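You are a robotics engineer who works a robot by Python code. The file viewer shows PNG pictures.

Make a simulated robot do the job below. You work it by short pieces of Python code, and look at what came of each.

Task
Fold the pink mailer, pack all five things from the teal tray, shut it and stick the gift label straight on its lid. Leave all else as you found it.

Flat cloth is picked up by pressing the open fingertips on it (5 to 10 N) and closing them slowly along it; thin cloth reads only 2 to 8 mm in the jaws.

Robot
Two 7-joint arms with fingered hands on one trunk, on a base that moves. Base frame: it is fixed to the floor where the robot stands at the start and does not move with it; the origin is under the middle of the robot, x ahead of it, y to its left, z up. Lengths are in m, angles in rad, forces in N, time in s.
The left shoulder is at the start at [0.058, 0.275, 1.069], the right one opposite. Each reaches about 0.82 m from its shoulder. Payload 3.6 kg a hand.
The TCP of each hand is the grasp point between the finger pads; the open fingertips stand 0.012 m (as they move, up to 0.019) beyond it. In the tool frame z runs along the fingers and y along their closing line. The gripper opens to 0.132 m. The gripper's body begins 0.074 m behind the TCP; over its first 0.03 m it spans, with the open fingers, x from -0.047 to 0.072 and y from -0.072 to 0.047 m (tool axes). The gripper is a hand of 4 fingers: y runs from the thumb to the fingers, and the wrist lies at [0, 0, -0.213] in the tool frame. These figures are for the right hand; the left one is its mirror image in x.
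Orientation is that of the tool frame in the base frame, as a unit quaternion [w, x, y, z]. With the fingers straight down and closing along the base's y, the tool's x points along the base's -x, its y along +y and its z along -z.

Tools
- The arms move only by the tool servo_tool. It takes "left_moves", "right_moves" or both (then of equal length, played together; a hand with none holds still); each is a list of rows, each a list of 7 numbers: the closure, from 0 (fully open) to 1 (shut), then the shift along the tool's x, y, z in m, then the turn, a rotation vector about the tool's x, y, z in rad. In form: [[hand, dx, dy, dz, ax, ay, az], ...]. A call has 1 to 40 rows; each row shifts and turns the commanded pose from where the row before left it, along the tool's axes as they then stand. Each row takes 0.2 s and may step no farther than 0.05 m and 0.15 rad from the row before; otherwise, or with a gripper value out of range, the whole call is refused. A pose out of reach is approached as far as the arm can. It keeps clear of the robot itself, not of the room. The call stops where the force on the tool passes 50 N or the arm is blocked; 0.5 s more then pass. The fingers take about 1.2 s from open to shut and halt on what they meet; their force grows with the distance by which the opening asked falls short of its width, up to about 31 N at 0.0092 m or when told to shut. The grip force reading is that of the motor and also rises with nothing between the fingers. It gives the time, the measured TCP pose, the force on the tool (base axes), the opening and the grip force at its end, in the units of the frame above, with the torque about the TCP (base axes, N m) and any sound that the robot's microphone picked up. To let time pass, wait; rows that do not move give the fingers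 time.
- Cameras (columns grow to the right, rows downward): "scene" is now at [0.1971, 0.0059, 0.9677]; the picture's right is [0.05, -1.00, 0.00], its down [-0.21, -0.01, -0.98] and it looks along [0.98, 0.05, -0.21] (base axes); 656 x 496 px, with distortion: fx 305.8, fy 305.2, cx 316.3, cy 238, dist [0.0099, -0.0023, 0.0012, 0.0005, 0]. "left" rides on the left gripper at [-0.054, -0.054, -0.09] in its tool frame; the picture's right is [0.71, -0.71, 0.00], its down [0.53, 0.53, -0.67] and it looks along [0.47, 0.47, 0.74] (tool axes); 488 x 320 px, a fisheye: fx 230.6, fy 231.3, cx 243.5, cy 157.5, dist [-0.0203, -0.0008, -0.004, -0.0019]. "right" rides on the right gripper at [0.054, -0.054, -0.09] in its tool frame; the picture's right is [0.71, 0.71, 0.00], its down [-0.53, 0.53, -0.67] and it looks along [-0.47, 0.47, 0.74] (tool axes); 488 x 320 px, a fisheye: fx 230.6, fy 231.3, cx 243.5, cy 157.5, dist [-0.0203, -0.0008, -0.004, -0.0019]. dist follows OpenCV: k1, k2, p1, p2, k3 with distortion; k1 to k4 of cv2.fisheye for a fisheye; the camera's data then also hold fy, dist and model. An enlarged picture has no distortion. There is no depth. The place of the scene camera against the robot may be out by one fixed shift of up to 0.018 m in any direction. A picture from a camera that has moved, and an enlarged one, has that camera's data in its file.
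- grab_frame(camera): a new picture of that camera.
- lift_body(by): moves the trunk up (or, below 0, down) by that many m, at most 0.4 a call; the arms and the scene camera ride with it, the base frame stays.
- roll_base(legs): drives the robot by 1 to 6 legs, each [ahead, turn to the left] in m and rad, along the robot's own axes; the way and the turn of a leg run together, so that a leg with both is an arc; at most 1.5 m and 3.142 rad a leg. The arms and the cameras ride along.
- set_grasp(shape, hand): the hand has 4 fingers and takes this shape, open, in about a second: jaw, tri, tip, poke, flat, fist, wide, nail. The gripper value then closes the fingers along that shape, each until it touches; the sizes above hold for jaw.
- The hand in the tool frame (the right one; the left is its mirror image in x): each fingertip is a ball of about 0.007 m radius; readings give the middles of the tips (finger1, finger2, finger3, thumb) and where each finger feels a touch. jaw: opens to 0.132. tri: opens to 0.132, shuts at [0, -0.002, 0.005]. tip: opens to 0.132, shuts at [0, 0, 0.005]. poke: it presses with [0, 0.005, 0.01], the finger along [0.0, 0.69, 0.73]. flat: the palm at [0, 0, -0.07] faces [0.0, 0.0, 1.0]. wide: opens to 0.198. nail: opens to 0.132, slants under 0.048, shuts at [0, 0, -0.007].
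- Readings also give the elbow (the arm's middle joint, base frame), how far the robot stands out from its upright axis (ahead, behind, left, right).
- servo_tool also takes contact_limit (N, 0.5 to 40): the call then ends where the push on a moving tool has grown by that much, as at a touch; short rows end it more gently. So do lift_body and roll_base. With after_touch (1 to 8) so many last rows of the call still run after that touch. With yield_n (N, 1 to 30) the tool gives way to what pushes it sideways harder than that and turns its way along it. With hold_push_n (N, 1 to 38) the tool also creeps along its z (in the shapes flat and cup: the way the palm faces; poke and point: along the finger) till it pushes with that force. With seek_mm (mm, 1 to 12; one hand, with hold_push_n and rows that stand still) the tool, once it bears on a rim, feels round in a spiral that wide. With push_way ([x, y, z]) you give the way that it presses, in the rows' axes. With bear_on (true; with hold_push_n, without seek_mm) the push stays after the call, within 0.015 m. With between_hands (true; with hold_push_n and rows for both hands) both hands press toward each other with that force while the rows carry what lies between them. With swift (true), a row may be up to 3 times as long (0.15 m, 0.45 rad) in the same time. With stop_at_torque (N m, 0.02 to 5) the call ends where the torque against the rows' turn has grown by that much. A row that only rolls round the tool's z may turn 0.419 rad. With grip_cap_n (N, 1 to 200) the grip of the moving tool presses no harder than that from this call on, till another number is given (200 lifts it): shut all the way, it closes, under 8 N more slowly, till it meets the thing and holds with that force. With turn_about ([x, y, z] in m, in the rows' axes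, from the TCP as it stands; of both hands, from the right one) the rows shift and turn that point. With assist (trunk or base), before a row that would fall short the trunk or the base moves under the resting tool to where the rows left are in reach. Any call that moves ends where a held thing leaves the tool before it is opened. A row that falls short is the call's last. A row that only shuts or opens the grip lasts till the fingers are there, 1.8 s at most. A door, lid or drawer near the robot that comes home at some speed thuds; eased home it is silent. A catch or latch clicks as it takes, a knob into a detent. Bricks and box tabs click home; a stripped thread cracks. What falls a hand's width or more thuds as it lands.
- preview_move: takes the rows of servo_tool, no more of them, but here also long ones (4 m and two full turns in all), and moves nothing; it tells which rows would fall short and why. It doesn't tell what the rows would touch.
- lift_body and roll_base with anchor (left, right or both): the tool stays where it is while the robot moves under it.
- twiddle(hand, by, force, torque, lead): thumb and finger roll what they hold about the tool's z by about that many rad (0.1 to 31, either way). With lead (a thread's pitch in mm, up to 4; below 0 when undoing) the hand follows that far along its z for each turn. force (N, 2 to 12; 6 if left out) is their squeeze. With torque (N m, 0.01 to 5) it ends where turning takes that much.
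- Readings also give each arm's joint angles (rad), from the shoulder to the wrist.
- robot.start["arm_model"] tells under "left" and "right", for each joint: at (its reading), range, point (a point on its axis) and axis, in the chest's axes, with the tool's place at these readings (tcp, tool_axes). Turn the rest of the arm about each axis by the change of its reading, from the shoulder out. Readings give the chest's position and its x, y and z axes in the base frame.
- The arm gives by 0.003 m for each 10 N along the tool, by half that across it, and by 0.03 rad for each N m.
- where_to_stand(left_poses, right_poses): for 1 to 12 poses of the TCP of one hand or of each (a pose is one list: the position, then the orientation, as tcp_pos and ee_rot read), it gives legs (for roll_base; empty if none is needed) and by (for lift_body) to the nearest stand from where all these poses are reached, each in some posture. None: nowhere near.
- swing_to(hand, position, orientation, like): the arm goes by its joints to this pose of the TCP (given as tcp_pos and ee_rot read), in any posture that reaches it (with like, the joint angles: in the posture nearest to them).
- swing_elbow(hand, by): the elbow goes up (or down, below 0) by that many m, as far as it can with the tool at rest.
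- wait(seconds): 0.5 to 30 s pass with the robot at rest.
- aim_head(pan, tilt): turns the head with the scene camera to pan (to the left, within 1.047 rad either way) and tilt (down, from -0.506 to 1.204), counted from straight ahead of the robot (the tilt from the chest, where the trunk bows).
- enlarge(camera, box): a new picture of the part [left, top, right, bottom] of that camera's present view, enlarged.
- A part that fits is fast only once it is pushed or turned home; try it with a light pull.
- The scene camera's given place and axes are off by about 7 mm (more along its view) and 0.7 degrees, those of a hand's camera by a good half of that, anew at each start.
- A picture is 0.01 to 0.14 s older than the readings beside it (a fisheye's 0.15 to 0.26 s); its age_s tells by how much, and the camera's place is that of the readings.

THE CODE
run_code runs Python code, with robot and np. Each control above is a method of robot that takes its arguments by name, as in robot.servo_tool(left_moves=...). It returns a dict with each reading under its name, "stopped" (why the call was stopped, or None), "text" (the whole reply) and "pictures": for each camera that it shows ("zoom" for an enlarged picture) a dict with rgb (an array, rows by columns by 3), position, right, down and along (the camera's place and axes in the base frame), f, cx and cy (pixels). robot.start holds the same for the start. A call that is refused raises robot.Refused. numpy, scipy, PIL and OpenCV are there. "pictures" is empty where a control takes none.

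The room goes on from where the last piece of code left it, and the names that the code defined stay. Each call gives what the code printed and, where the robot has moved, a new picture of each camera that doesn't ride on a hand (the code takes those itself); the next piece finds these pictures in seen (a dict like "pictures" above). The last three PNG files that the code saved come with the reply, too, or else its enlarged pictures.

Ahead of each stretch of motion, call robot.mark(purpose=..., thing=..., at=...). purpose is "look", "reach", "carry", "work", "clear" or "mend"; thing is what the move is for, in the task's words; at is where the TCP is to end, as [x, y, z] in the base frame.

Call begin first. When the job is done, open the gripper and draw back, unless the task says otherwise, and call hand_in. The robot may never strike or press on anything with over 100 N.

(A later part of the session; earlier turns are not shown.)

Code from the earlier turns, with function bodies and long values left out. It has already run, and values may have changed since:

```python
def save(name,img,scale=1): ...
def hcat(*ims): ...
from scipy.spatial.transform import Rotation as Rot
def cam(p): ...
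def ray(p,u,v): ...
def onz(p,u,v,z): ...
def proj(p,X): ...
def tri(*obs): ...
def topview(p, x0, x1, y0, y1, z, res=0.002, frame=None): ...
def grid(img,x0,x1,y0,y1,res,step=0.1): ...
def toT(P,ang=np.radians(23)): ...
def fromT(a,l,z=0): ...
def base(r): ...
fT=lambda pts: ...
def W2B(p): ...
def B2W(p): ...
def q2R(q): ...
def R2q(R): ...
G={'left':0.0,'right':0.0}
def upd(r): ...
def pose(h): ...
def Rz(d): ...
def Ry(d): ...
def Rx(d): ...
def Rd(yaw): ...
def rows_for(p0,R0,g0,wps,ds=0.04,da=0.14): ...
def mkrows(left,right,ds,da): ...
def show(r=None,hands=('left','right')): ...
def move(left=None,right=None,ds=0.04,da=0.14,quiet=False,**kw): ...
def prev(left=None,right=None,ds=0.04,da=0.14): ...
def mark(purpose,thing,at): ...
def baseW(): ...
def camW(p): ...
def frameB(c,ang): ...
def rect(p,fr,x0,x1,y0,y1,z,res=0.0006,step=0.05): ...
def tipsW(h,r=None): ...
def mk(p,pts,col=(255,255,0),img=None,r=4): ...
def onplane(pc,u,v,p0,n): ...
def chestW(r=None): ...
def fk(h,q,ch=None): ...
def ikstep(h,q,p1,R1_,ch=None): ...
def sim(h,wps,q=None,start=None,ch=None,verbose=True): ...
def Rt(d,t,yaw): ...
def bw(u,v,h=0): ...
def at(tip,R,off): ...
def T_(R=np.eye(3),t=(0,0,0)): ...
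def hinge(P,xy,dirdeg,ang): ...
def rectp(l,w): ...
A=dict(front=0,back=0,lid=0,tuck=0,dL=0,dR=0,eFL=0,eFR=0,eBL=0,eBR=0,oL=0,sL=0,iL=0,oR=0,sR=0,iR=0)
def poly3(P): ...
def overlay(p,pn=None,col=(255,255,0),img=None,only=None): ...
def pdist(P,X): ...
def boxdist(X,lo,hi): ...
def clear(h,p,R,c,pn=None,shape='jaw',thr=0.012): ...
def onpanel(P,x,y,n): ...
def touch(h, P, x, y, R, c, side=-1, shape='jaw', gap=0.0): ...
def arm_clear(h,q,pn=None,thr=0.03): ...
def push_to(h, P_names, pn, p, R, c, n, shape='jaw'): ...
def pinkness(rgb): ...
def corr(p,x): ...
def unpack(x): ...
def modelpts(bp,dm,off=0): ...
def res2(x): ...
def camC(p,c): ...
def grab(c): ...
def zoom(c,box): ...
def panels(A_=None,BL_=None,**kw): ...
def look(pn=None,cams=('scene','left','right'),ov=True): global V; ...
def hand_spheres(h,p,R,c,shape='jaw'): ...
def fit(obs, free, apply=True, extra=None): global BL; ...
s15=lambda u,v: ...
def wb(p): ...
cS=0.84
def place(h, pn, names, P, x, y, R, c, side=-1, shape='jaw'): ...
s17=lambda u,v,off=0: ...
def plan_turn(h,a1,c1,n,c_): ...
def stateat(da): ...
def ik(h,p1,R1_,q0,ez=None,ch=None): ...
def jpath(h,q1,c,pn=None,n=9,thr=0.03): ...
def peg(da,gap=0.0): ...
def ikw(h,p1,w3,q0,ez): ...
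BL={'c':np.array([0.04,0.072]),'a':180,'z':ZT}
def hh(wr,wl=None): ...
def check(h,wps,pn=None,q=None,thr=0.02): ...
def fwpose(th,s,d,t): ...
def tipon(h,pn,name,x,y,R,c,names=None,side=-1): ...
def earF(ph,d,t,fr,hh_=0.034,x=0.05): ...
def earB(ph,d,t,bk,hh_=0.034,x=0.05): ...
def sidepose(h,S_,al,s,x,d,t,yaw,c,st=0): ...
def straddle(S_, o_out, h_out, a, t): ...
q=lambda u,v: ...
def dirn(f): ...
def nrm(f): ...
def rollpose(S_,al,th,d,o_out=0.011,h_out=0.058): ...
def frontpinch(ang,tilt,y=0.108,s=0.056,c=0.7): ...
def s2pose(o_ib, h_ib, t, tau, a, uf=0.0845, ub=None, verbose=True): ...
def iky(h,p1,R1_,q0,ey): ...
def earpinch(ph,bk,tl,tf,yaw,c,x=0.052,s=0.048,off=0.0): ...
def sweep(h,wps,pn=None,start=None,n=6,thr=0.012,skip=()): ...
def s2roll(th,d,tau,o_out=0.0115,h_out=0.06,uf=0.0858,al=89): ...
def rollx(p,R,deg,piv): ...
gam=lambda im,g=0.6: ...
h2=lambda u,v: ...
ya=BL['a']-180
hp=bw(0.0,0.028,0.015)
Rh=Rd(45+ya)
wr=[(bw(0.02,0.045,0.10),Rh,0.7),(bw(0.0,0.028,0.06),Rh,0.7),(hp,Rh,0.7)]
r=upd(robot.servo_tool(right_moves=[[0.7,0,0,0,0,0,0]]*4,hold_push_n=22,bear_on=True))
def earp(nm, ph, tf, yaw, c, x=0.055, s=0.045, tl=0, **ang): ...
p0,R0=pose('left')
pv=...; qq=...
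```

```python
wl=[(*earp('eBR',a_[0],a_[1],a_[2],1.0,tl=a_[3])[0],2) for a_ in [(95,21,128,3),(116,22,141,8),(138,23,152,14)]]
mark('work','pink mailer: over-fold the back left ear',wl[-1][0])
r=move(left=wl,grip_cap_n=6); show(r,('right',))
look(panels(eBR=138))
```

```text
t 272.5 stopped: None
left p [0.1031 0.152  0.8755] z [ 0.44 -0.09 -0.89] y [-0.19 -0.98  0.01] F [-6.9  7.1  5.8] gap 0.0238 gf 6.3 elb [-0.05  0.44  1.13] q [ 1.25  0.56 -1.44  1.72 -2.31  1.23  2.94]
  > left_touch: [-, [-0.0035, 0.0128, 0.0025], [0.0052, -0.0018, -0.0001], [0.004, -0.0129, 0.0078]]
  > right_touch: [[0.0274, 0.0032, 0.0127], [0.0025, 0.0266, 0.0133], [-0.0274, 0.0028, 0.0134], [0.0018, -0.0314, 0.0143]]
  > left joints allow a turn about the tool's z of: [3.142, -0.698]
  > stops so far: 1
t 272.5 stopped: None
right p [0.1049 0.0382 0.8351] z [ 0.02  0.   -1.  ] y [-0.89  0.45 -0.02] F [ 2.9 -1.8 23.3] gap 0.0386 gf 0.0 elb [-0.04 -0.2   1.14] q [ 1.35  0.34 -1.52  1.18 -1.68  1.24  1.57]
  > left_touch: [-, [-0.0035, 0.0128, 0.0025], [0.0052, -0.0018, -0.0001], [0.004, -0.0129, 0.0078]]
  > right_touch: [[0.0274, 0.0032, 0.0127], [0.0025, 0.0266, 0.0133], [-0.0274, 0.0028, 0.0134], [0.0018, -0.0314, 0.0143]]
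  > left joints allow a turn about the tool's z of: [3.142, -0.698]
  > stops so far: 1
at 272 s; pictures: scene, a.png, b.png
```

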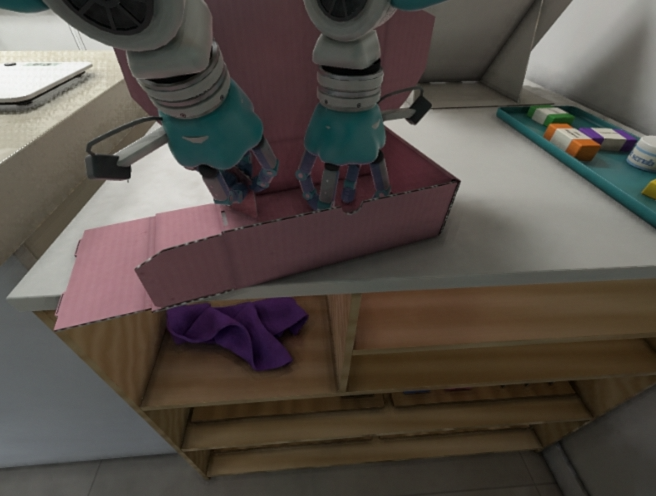

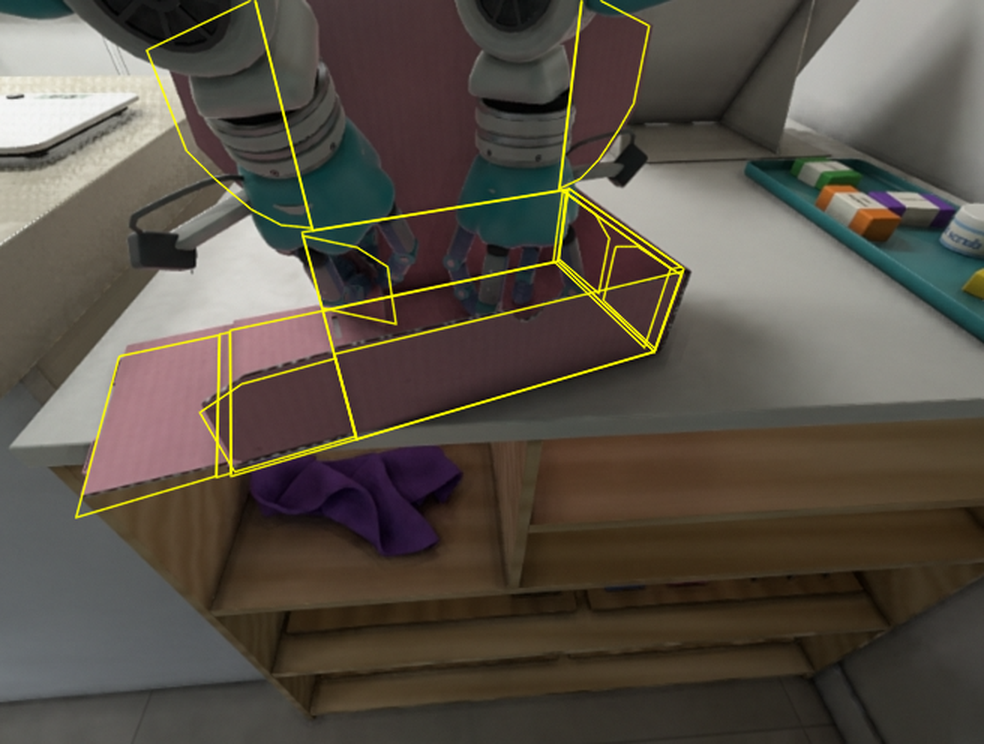

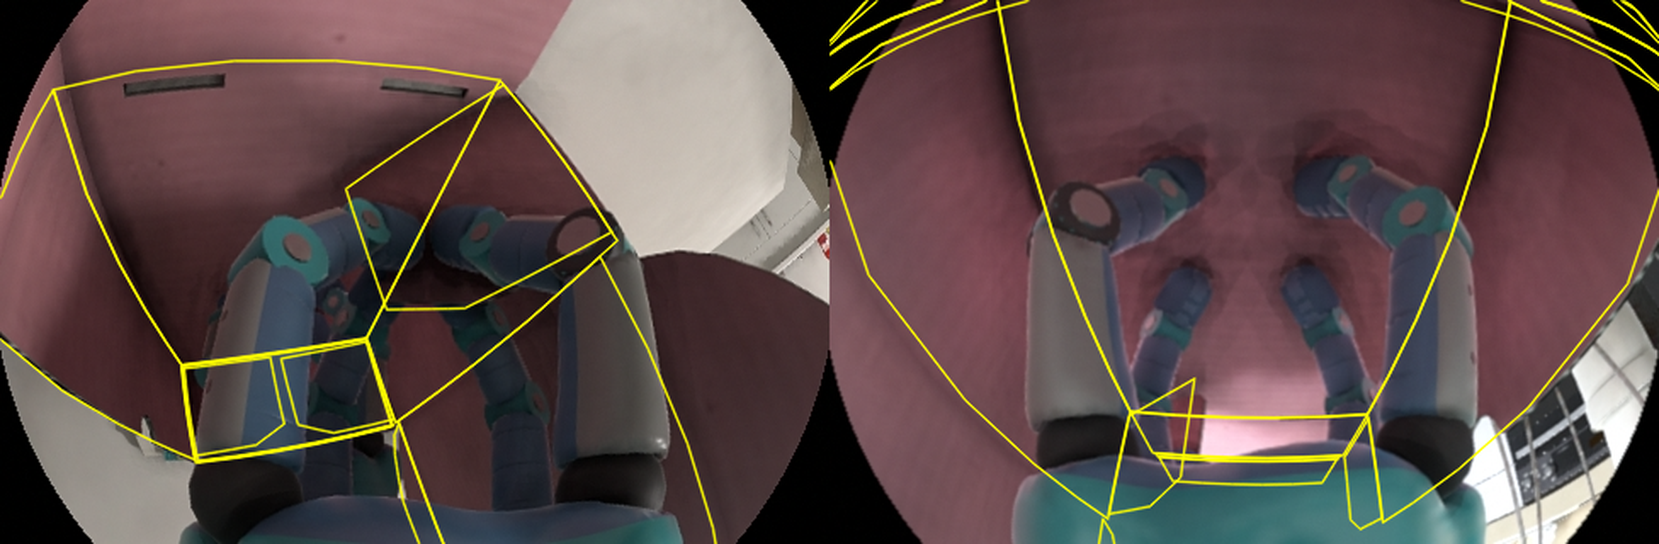

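```python
def release(h,c,maxwait=3):
    r=upd(robot.servo_tool(**{h+'_moves':[[c,0,0,0,0,0,0]]*3},grip_cap_n=200)); G[h]=c
    want=0.073-0.066*c
    for i in range(maxwait):
        rad=np.hypot(*np.array(r[h+'_fingertips'])[:,:2].T)
        if rad.min()>want-0.005 and r[h+'_finger_force']<1.5: break
        r=upd(robot.wait(seconds=0.5))
    print('released',h,np.hypot(*np.array(r[h+'_fingertips'])[:,:2].T).round(3),'want %.3f'%want,'gf',r[h+'_finger_force'],'waits',i,r['stopped'],r.get(h+'_touch'))
    return r
mark('clear','pink mailer: back left ear',pose('left')[0]+[-0.02,0.02,0.05])
r=release('left',0.62); show(r,('left',))
look(panels(eBR=120),ov=False)
```

```text
released left [0.032 0.032 0.032 0.032] want 0.032 gf 0.0 waits 0 None [[-0.0273, 0.0044, 0.0078], None, None, None]
t 275.0 stopped: None
left p [0.1025 0.1525 0.875 ] z [ 0.44 -0.08 -0.9 ] y [-0.18 -0.98  0.  ] F [ 0.2  0.7 -0.1] gap 0.0497 gf 0.0 elb [-0.06  0.45  1.14] q [ 1.25  0.56 -1.44  1.73 -2.31  1.24  2.95]
  > left_touch: [[-0.0273, 0.0044, 0.0078], -, -, -]
  > right_touch: [[0.0271, 0.0004, 0.0128], [0.0007, 0.0268, 0.0134], -, -]
  > left joints allow a turn about the tool's z of: [4.538, -0.698]
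  > stops so far: 1
at 275 s; pictures: scene, a.png, b.png
```

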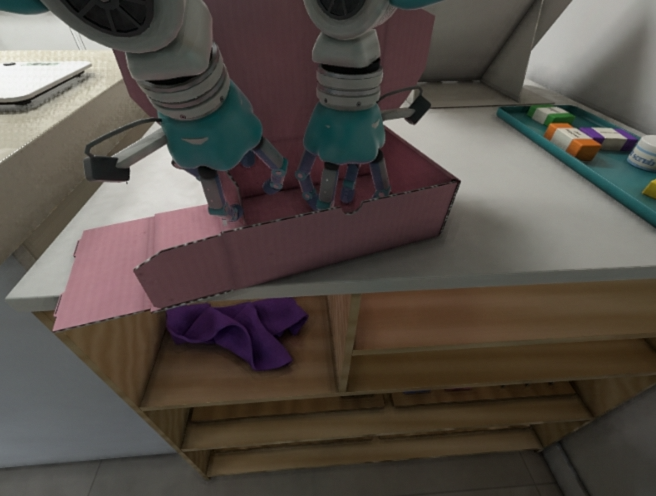

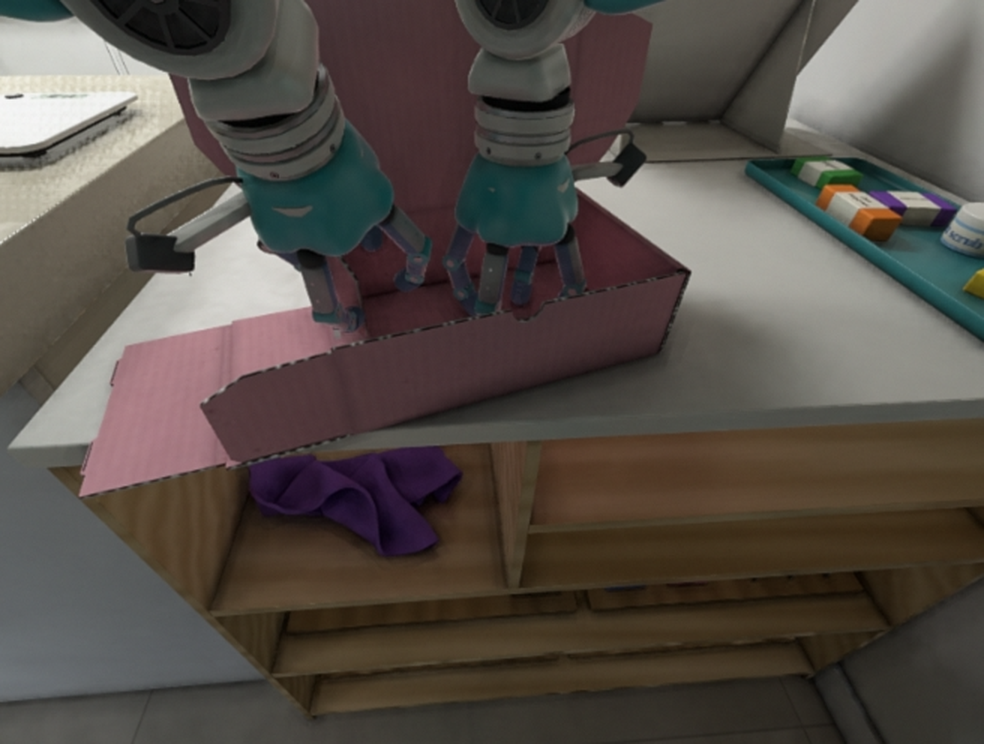

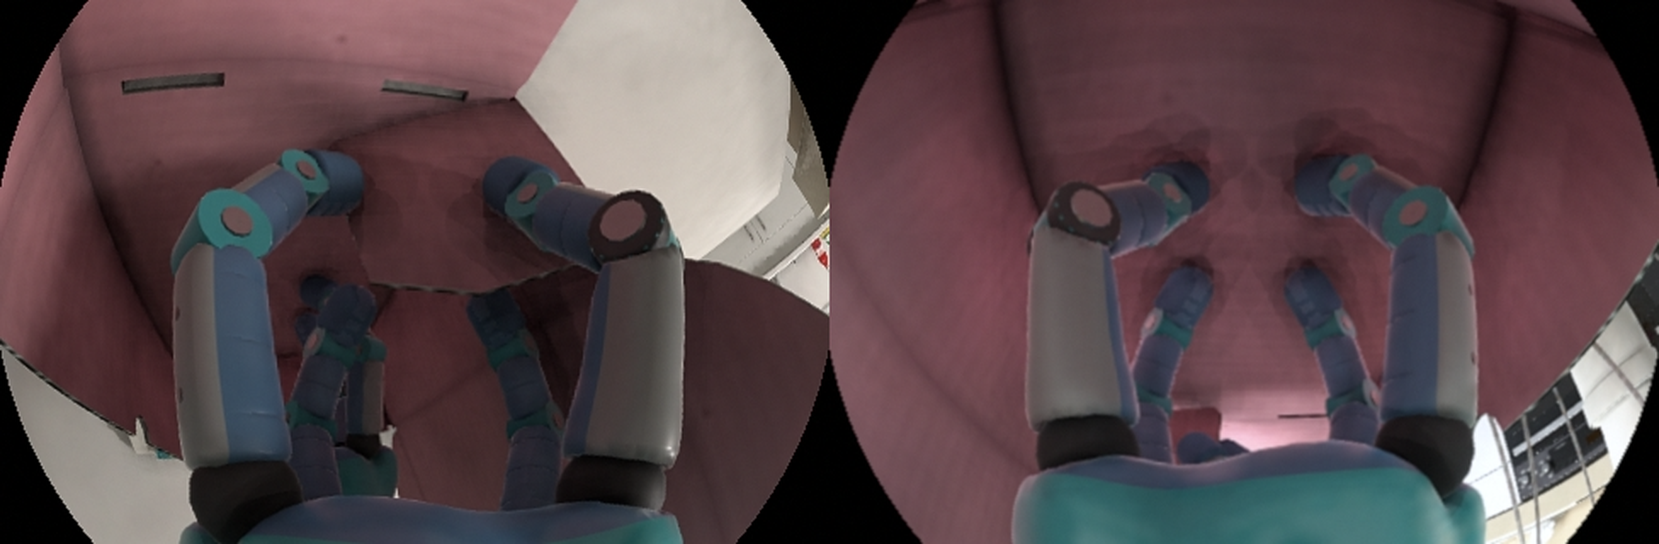

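```python
s15_=lambda u,v:(u/1.5,v/1.5)
z1=zoom('scene',[0,60,480,350]); save('a.png',gam(z1['rgb'],0.7),2)
z4=zoom('left',[10,10,330,120]); save('b.png',gam(z4['rgb'],0.8),1.6)
```

```text
at 275 s; pictures: a.png, b.png
```

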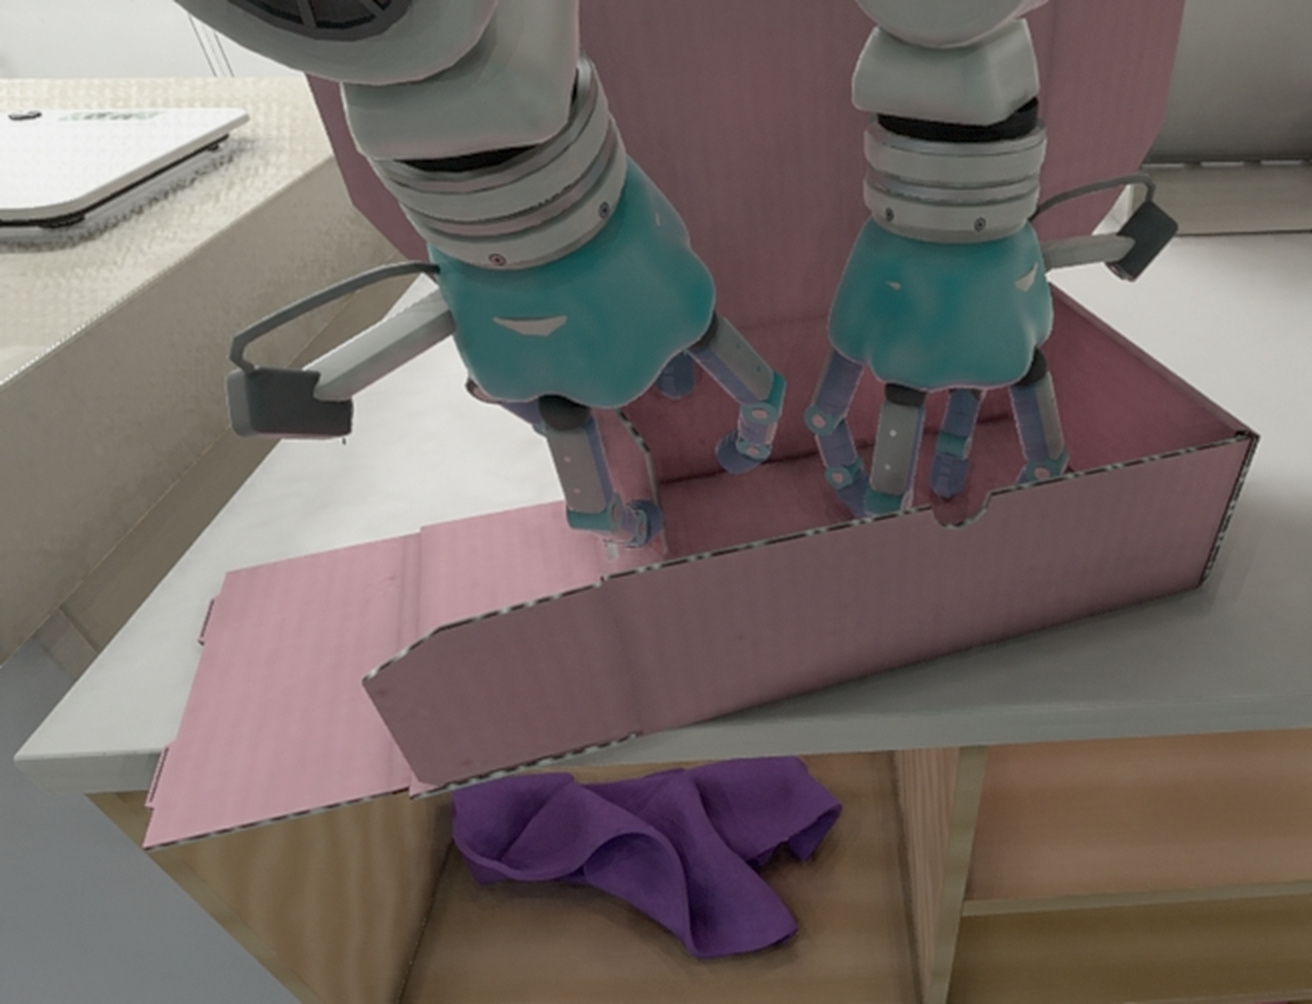

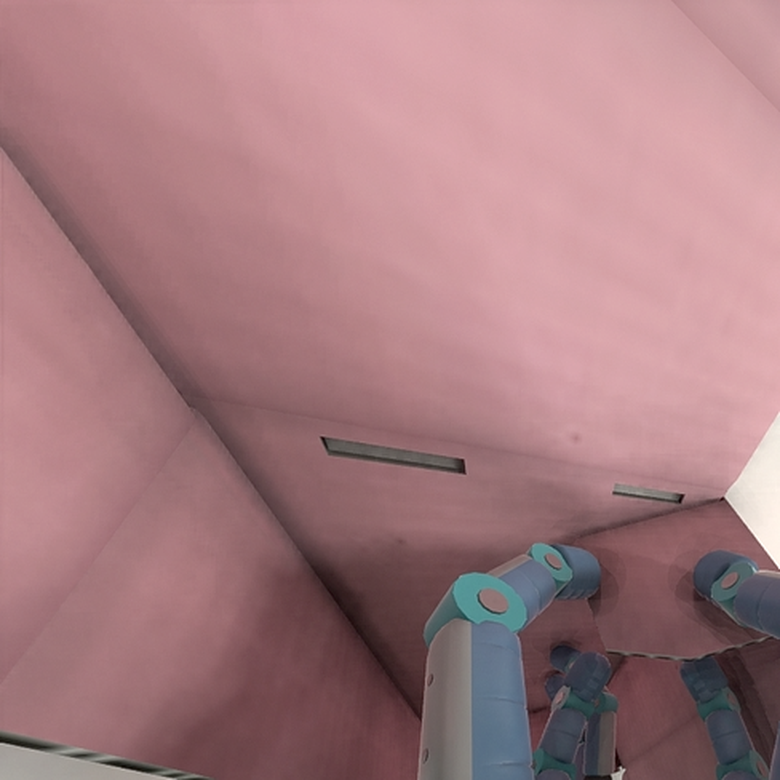

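```python
obs=[(z1,'iR',(0.071,0.0725),h2(144,846)),(z1,'iR',(0.071,-0.0725),h2(227,572)),(z1,'oR',(0.075,0.076),h2(410,794)),(z1,'oR',(0.075,-0.076),h2(421,527)),
(z1,'front',(0.0,-0.1175),h2(641,733)),(z1,'front',(0.073,-0.1175),h2(604,579)),(z1,'front',(0,0.1175),h2(1199,584)),(z1,'front',(0.073,0.1175),h2(1250,436)),(z1,'eFR',(0.072,0.056),h2(365,682)),
(z4,'base',(0.076,-0.1175),q(190,397)),(z4,'base',(-0.076,-0.1175),q(722,495))]
fit(obs,['cx','cy','a','front','eFR'])
A['eBR']=78
def earFl(ph,d,t,yaw,x=0.05,s=0.046):
    ya=BL['a']-180; pn=panels(eFR=ph); R=Rt(d+ya,t,yaw+ya); p=place('left',pn,['eFR'],'eFR',x,s,R,cS); return (p,R,cS),pn
sq=[(0,-10,22,135),(30,-30,22,125),(60,-55,20,115),(90,-80,18,108),(115,-90,16,105),(138,-95,14,105)]
ww=[earFl(*s) for s in sq]
p0,R0=pose('left'); e0=ww[0][0]; nrm0=panels()['eFR'][0][:3,2]
app=[(p0-R0[:,2]*0.025+[-0.005,0.008,0.022],R0,0.62),(e0[0]-nrm0*0.0+[0.0,-0.005,0.055],e0[1],cS),(e0[0]-nrm0*0.024+[0,0,0.03],e0[1],cS),(e0[0]-nrm0*0.008,e0[1],cS)]
sweep('left',app,panels(eBR=105),thr=0.012); qq=check('left',app[1:]); pv=app[-1][:2]
for w,pn in ww[1:]:
    qq=sim('left',[w],q=qq,start=pv); pv=w[:2]
    print('    ',w[0].round(3),clear('left',*w,pn,thr=0.015),arm_clear('left',qq,pn),hh((*pose('right'),0.7),w))
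```

```text
{'cx': np.float64(97.1), 'cy': np.float64(61.5), 'a': np.float64(196.7), 'front': np.float64(88.9), 'eFR': np.float64(-1.2)} res [5.5 0.1 1.6 2.  0.6 2.7 2.9 1.8 4.9 8.2 4.1]
  leg 0 [0.087 0.163 0.919] [(-7, 'eBR-/f1tip')]
  leg 1 [-0.048  0.188  0.924] [(11, 'front+/f2tip'), (10, 'eFR+/f1tip')]
  leg 2 [-0.071  0.185  0.898] []
  leg 3 [-0.056  0.19   0.868] [(7, 'eFR-/th')]
left elbow [-0.05  0.46  1.15] wrist [-0.13  0.18  1.12] min elbow y 0.45 err 0.000 [ 1.29  0.61 -1.44  2.27 -2.21  1.67  3.  ]
      [-0.048  0.188  0.924] [] [] Rbody/Lf3 130
left elbow [-0.07  0.45  1.1 ] wrist [-0.15  0.18  1.1 ] min elbow y 0.45 err 0.000 [ 1.14  0.55 -1.42  2.29 -2.34  1.77  2.99]
      [-0.071  0.185  0.898] [] [] Rbody/Lf3 144
left elbow [-0.07  0.46  1.09] wrist [-0.14  0.18  1.07] min elbow y 0.46 err 0.000 [ 1.1   0.58 -1.47  2.22 -2.41  1.69  2.94]
      [-0.056  0.19   0.868] ['eFR-/th 7'] [] Rf2/Lf3 133
left elbow [-0.09  0.51  1.11] wrist [-0.11  0.23  1.07] min elbow y 0.49 err 0.000 [ 1.11  0.75 -1.46  2.23 -2.41  1.43  2.69]
     [-0.028  0.207  0.869] ['eFR-/f3 -0'] [] Rf2/Lf3 132
left elbow [-0.09  0.54  1.14] wrist [-0.06  0.26  1.07] min elbow y 0.52 err 0.000 [ 1.13  0.85 -1.44  2.12 -2.23  1.16  2.36]
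     [0.    0.211 0.87 ] ['eFR-/f3 -0'] [] Rbody/Lf3 121
left elbow [-0.08  0.52  1.15] wrist [-0.    0.26  1.07] min elbow y 0.52 err 0.000 [ 1.19  0.82 -1.44  1.93 -1.95  1.03  2.02]
     [0.028 0.197 0.87 ] ['eFR-/f3 -0'] [] Rbody/Lf3 94
left elbow [-0.07  0.49  1.15] wrist [0.03 0.23 1.07] min elbow y 0.49 err 0.000 [ 1.24  0.72 -1.44  1.78 -1.82  1.05  1.9 ]
     [0.043 0.171 0.87 ] ['front+/f2 10', 'eFR-/f3 -0', 'eBR-/th -7'] [] Rbody/Lf3 64
left elbow [-0.06  0.47  1.15] wrist [0.04 0.21 1.08] min elbow y 0.47 err 0.000 [ 1.27  0.65 -1.44  1.69 -1.77  1.09  1.86]
     [0.051 0.157 0.87 ] ['front+/f2 14', 'eFR-/f2 -0', 'eBR+/th 1'] [] Rbody/Lf3 47
at 275 s; pictures: none, as the robot has not moved
```

```python
sq=[(0,-25,15,118),(30,-40,17,114),(60,-60,18,110),(90,-80,18,106),(115,-90,16,104),(136,-95,14,104)]
ww=[earFl(*s) for s in sq]
e0=ww[0][0]
app=[(p0-R0[:,2]*0.025+[-0.004,0.010,0.022],R0,0.62),(e0[0]+[0.012,-0.005,0.056],e0[1],cS),(e0[0]-nrm0*0.022+[0,0,0.034],e0[1],cS),(e0[0]-nrm0*0.008+[0,0,0.002],e0[1],cS)]
sweep('left',app,panels(eBR=105),thr=0.012); check('left',app[1:])
pr=prev(left=app+[w for w,_ in ww[1:]])
if 'every row is in reach' in pr['text']:
    mark('reach','pink mailer: front left ear',app[-1][0])
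    r=move(left=app,quiet=True); print(r['stopped'])
    if not r['stopped']:
        mark('work','pink mailer: fold the front left ear in',ww[-1][0][0])
        r=move(left=[w for w,_ in ww[1:]],ds=0.025); show(r,('right',))
    look(panels(eFR=136,eBR=90))
```

```text
leg 0 [0.088 0.165 0.919] [(-7, 'eBR-/f1tip')]
  leg 1 [-0.043  0.186  0.924] []
  leg 2 [-0.076  0.184  0.902] []
  leg 3 [-0.063  0.188  0.87 ] [(7, 'eFR-/th')]
left elbow [-0.05  0.47  1.19] wrist [-0.1   0.19  1.13] min elbow y 0.46 err 0.000 [ 1.39  0.71 -1.5   2.23 -2.05  1.42  2.66]
      [-0.043  0.186  0.924] [] [] Rbody/Lf3 121
left elbow [-0.05  0.46  1.17] wrist [-0.13  0.19  1.11] min elbow y 0.46 err 0.000 [ 1.35  0.65 -1.56  2.3  -2.15  1.45  2.77]
      [-0.076  0.184  0.902] [] [] Rbody/Lf3 145
left elbow [-0.06  0.47  1.15] wrist [-0.12  0.2   1.08] min elbow y 0.47 err 0.000 [ 1.29  0.65 -1.61  2.22 -2.22  1.39  2.72]
      [-0.063  0.188  0.87 ] ['eFR-/th 7'] [] Rf2/Lf3 132
14 rows: every row is in reach
left fingertips at the last pose, as now bent (base frame): [[1.241, 0.179, 0.855], [1.237, 0.223, 0.865], [1.192, 0.217, 0.869], [1.197, 0.173, 0.86]]
None
t 279.6 stopped: None
left p [0.0479 0.1581 0.8737] z [ 0.05 -0.24 -0.97] y [-0.86 -0.5   0.08] F [1.5 0.9 1. ] gap 0.0219 gf 0.1 elb [-0.06  0.47  1.15] q [ 1.27  0.66 -1.42  1.71 -1.77  1.11  1.85]
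  > left_touch: [-, [0.003, 0.0414, -0.0136], -, -]
  > right_touch: [[0.0251, -0.0001, 0.0124], [0.0, 0.027, 0.0133], -, -]
  > left joints allow a turn about the tool's z of: [4.887, -1.222]
  > stops so far: 1
t 279.6 stopped: None
right p [0.1034 0.0373 0.8358] z [ 0.  0. -1.] y [-0.9   0.44 -0.  ] F [-0.1 -2.9 22.3] gap 0.039 gf 0.0 elb [-0.05 -0.19  1.14] q [ 1.35  0.34 -1.51  1.17 -1.67  1.25  1.56]
  > left_touch: [-, [0.003, 0.0414, -0.0136], -, -]
  > right_touch: [[0.0251, -0.0001, 0.0124], [0.0, 0.027, 0.0133], -, -]
  > left joints allow a turn about the tool's z of: [4.887, -1.222]
  > stops so far: 1
at 280 s; pictures: scene, a.png, b.png
```

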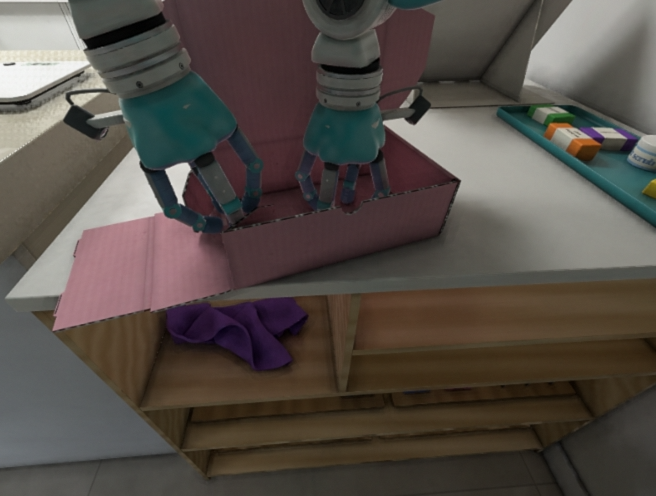

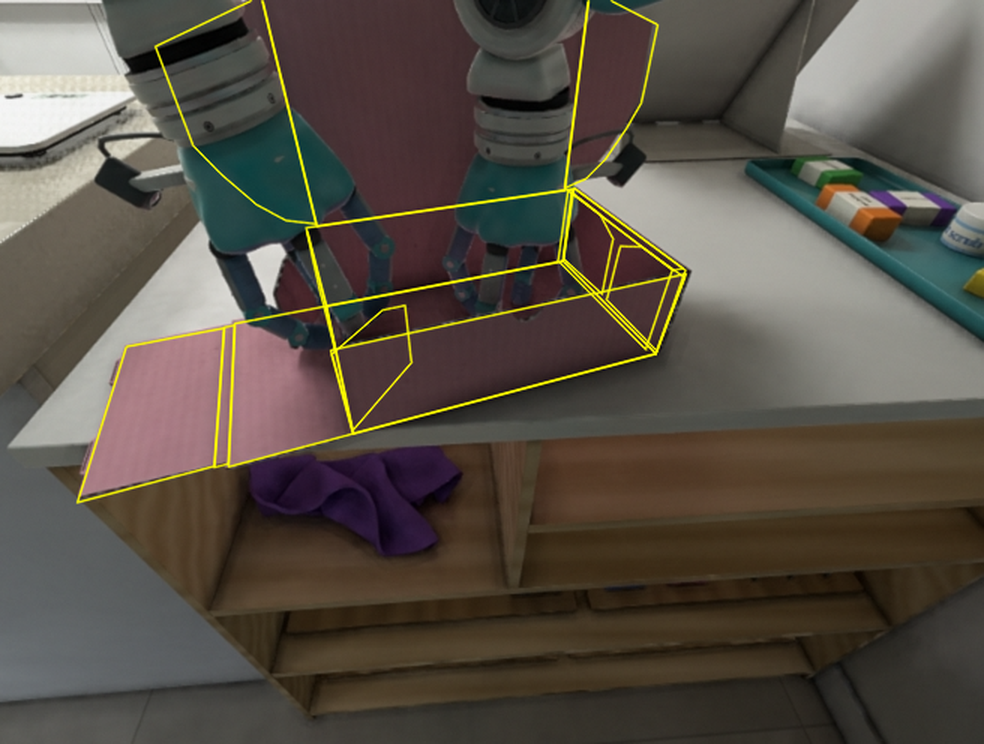

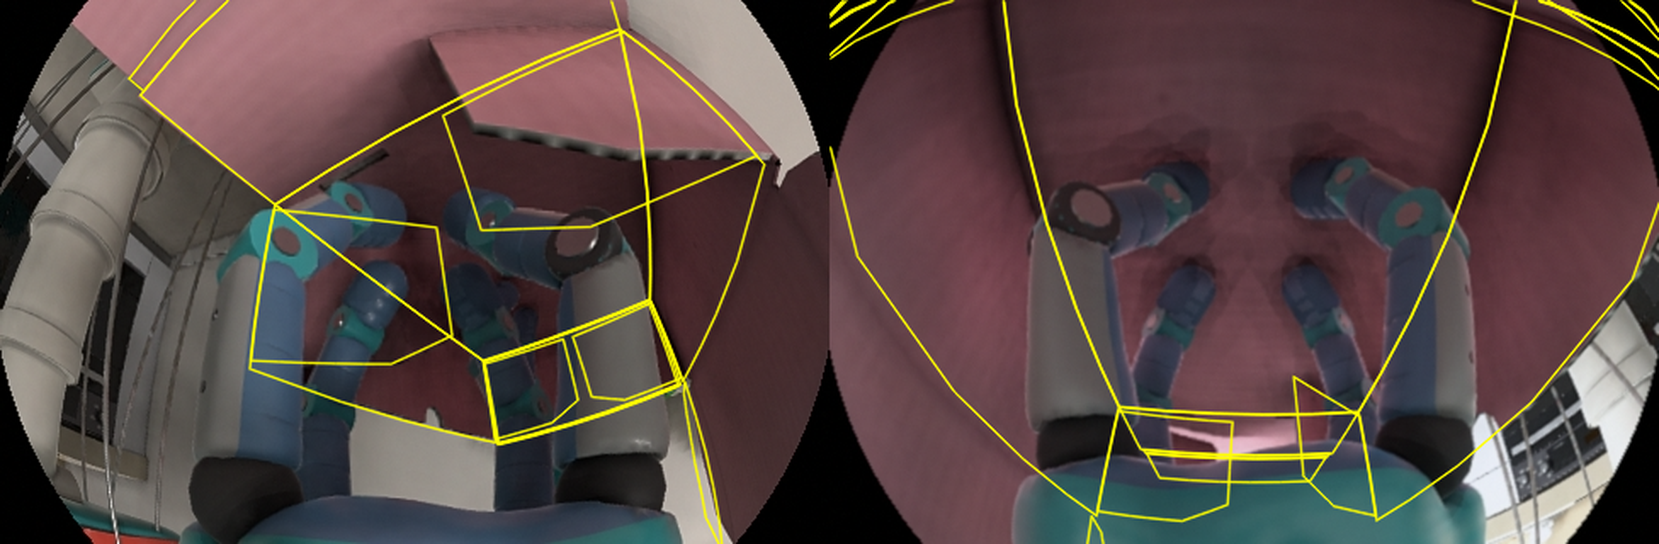

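```python
w,pn=earFl(152,-105,14,104,x=0.054)
print(w[0]-pose('left')[0],clear('left',*w,pn,thr=0.015),hh((*pose('right'),0.7),w))
r=move(left=[(*w,4)],contact_limit=4)
look(panels(eFR=150,eBR=65))
```

```text
[ 0.0069 -0.0177 -0.0035] ['front+/f2 15', 'eFR-/f2 -0'] Rbody/Lf3 31
t 281.9 stopped: None
left p [0.0577 0.1423 0.8667] z [ 0.01 -0.24 -0.97] y [-0.86 -0.5   0.12] F [1.2 0.8 1.2] gap 0.0221 gf 0.1 elb [-0.05  0.45  1.14] q [ 1.27  0.59 -1.41  1.6  -1.71  1.12  1.79]
  > left_touch: [-, [0.0014, 0.044, -0.017], -, -]
  > right_touch: [[0.0247, 0.0001, 0.0122], [0.0012, 0.0255, 0.0129], [-0.0258, -0.0001, 0.0131], [0.0017, -0.0293, 0.0134]]
  > left joints allow a turn about the tool's z of: [4.712, -1.222]
  > stops so far: 1
at 282 s; pictures: scene, a.png, b.png
```

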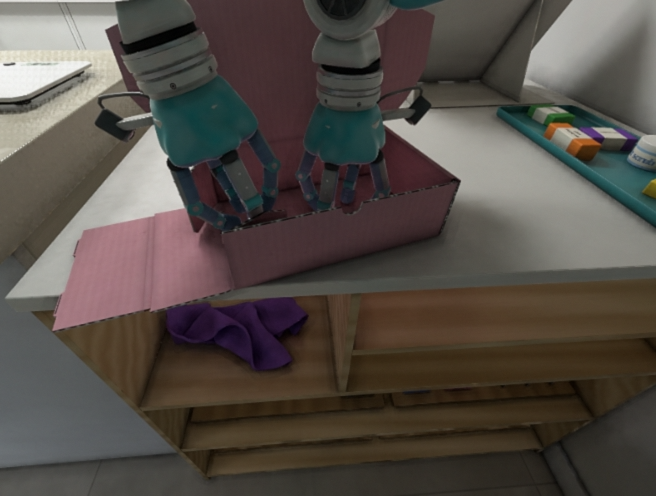

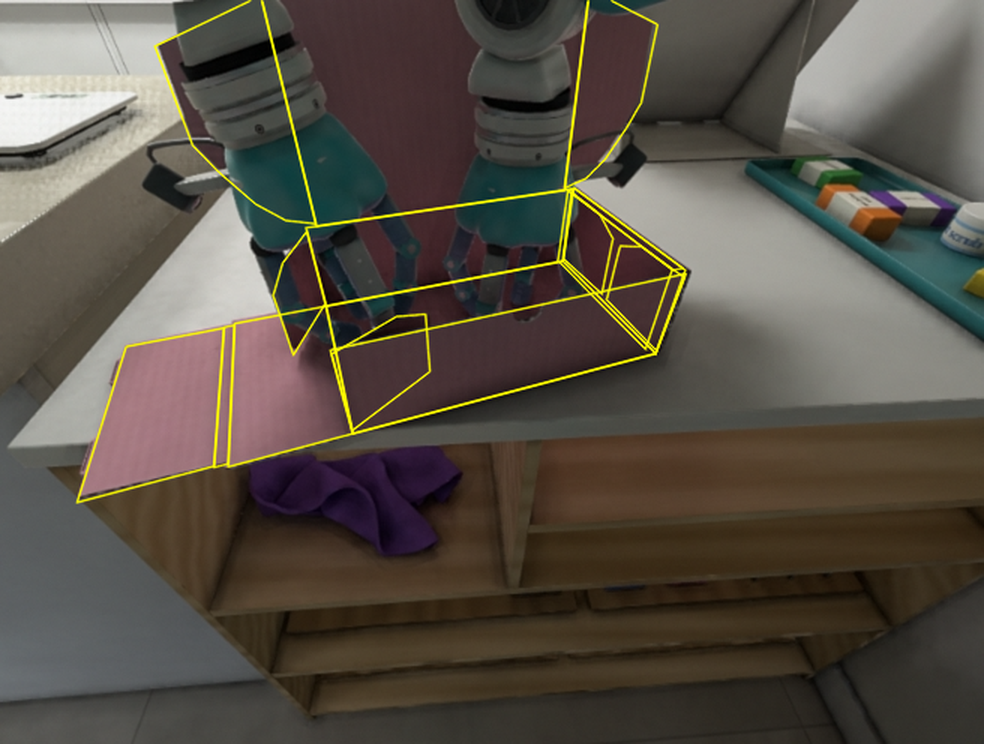

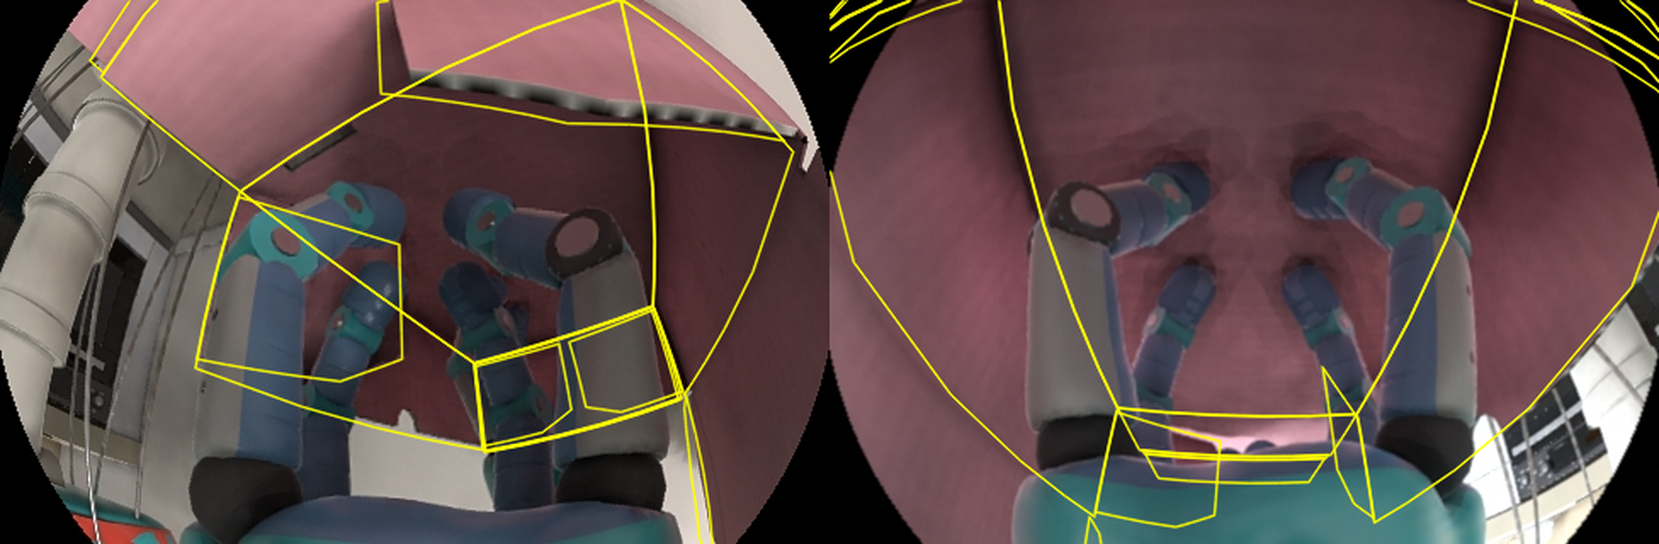

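```python
z1=zoom('scene',[190,170,320,260]); 
save('a.png',hcat(gam(z1['rgb'],0.6),gam(overlay(z1,panels(eFR=150),only=['eFR','front']),0.6)),1.2)
w,pn=earFl(170,-110,14,104,x=0.054)
print(w[0]-pose('left')[0],clear('left',*w,pn,thr=0.015),hh((*pose('right'),0.7),w))
```

```text
[-0.0084 -0.0208  0.0032] ['front+/f2 7', 'eFR-/f2 -0'] Rbody/Lf3 17
at 282 s; pictures: a.png
```

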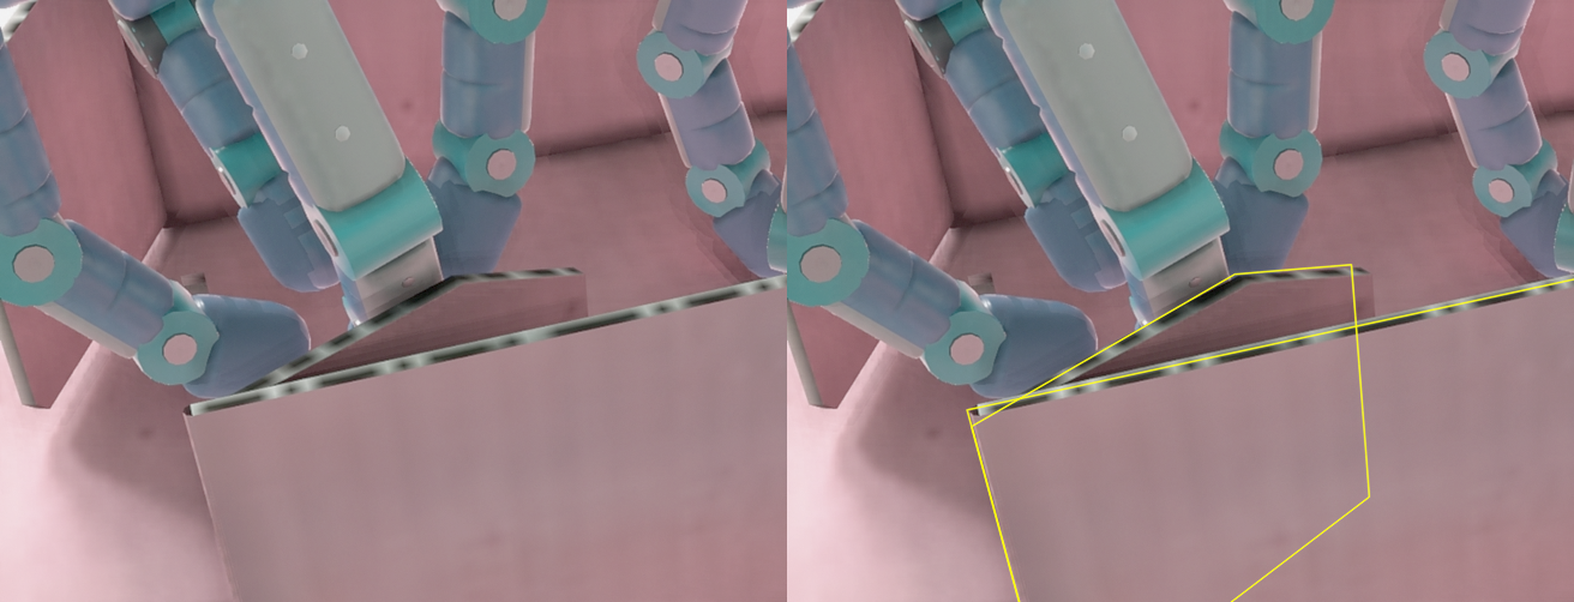

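```python
A.update(back=86,eBR=63,front=88)
def earBl(ph,d,t,yaw,x=0.052,s=0.046):
    ya=BL['a']-180; pn=panels(eBR=ph,eFR=84); R=Rt(d+ya,t,yaw+ya); p=place('left',pn,['eBR'],'eBR',x,-s,R,cS); return (p,R,cS),pn
p0,R0=pose('left'); ub=Rz(BL['a'])@np.array([1.,0,0]); vb=Rz(BL['a'])@np.array([0,1.,0])
back_off=[(p0+ub*0.007,R0,cS,2),earFl(136,-95,14,104)[0],earFl(112,-88,16,104)[0],earFl(90,-80,18,106)[0],earFl(74,-78,20,108)[0]]
sq=[(63,-75,24,112),(90,-65,24,115),(115,-50,25,118),(135,-38,27,120),(152,-30,29,120)]
wb_=[earBl(*s) for s in sq]
e0=wb_[0][0]; nb=panels()['eBR'][0][:3,2]
link=[(e0[0]-nb*0.010+ub*0.012,e0[1],cS)]
sweep('left',link+[e0],panels(eFR=84),start=back_off[-1],thr=0.012)
qq=sim('left',back_off+link,verbose=False); pv=link[-1][:2]
for w,pn in wb_:
    qq=sim('left',[w],q=qq,start=pv); pv=w[:2]
    print('    ',w[0].round(3),clear('left',*w,pn,thr=0.015),arm_clear('left',qq,pn),hh((*pose('right'),0.7),w))
```

```text
leg 0 [0.083 0.24  0.871] [(10, 'eFR-/f3'), (-6, 'eBR-/f3')]
  leg 1 [0.093 0.233 0.871] [(0, 'eBR-/f2')]
left elbow [-0.1   0.54  1.15] wrist [0.05 0.31 1.07] min elbow y 0.54 err 0.000 [ 1.16  0.9  -1.4   1.76 -1.86  0.87  1.84]
     [0.093 0.233 0.871] ['eBR-/f2 -0', 'dR+/body 15'] [] Rf3/Lf3 122
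left elbow [-0.09  0.53  1.15] wrist [0.02 0.27 1.07] min elbow y 0.53 err 0.000 [ 1.17  0.85 -1.42  1.84 -2.04  0.94  2.08]
     [0.081 0.21  0.873] ['eFR-/f2 6', 'eBR-/f3 -0'] [] Rbody/Lf3 102
left elbow [-0.07  0.5   1.14] wrist [0.01 0.23 1.07] min elbow y 0.50 err 0.000 [ 1.19  0.75 -1.43  1.86 -2.22  1.06  2.29]
     [0.081 0.185 0.873] ['eFR+/f2 4', 'eBR-/f3 -0'] [] Rbody/Lf3 76
left elbow [-0.06  0.47  1.13] wrist [0.   0.2  1.06] min elbow y 0.47 err 0.000 [ 1.22  0.65 -1.44  1.82 -2.32  1.15  2.4 ]
     [0.09  0.164 0.873] ['eFR-/f1 2', 'eBR-/f3 -0'] [] Rbody/Lf3 54
left elbow [-0.06  0.45  1.13] wrist [0.   0.17 1.06] min elbow y 0.45 err 0.000 [ 1.24  0.57 -1.46  1.74 -2.36  1.2   2.42]
     [0.105 0.151 0.872] ['eFR+/f1 -0', 'eBR-/f3 0'] [] Rf3/Lf3 39
at 282 s; pictures: none, as the robot has not moved
```

```python
back_off=[(p0+ub*0.007,R0,cS,2),earFl(136,-95,14,104,x=0.044)[0],earFl(112,-88,16,104,x=0.042)[0],earFl(90,-80,18,106,x=0.042)[0],earFl(72,-78,20,108,x=0.042)[0]]
link=[(bw(0.022,-0.182,0.049),Rt(-77+16.7,22,110+16.7),cS),(bw(-0.018,-0.188,0.049),e0[1],cS)]
sweep('left',back_off[1:]+link+[e0],panels(),thr=0.008,skip=('eFR',))
mark('work','pink mailer: set the left ears',wb_[-1][0][0])
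r=move(left=back_off+link,ds=0.022,quiet=True); print(r['stopped'])
look(panels(eFR=84))
```

```text
leg 0 [0.044 0.161 0.871] []
  leg 1 [0.033 0.176 0.871] [(6, 'front+/f2'), (5, 'eBR+/th')]
  leg 2 [0.02  0.195 0.87 ] [(5, 'eBR+/th')]
  leg 3 [0.005 0.203 0.87 ] []
  leg 4 [0.024 0.23  0.872] []
  leg 5 [0.06  0.247 0.872] []
  leg 6 [0.093 0.233 0.871] [(0, 'eBR-/f2')]
None
at 285 s; pictures: scene, a.png, b.png
```

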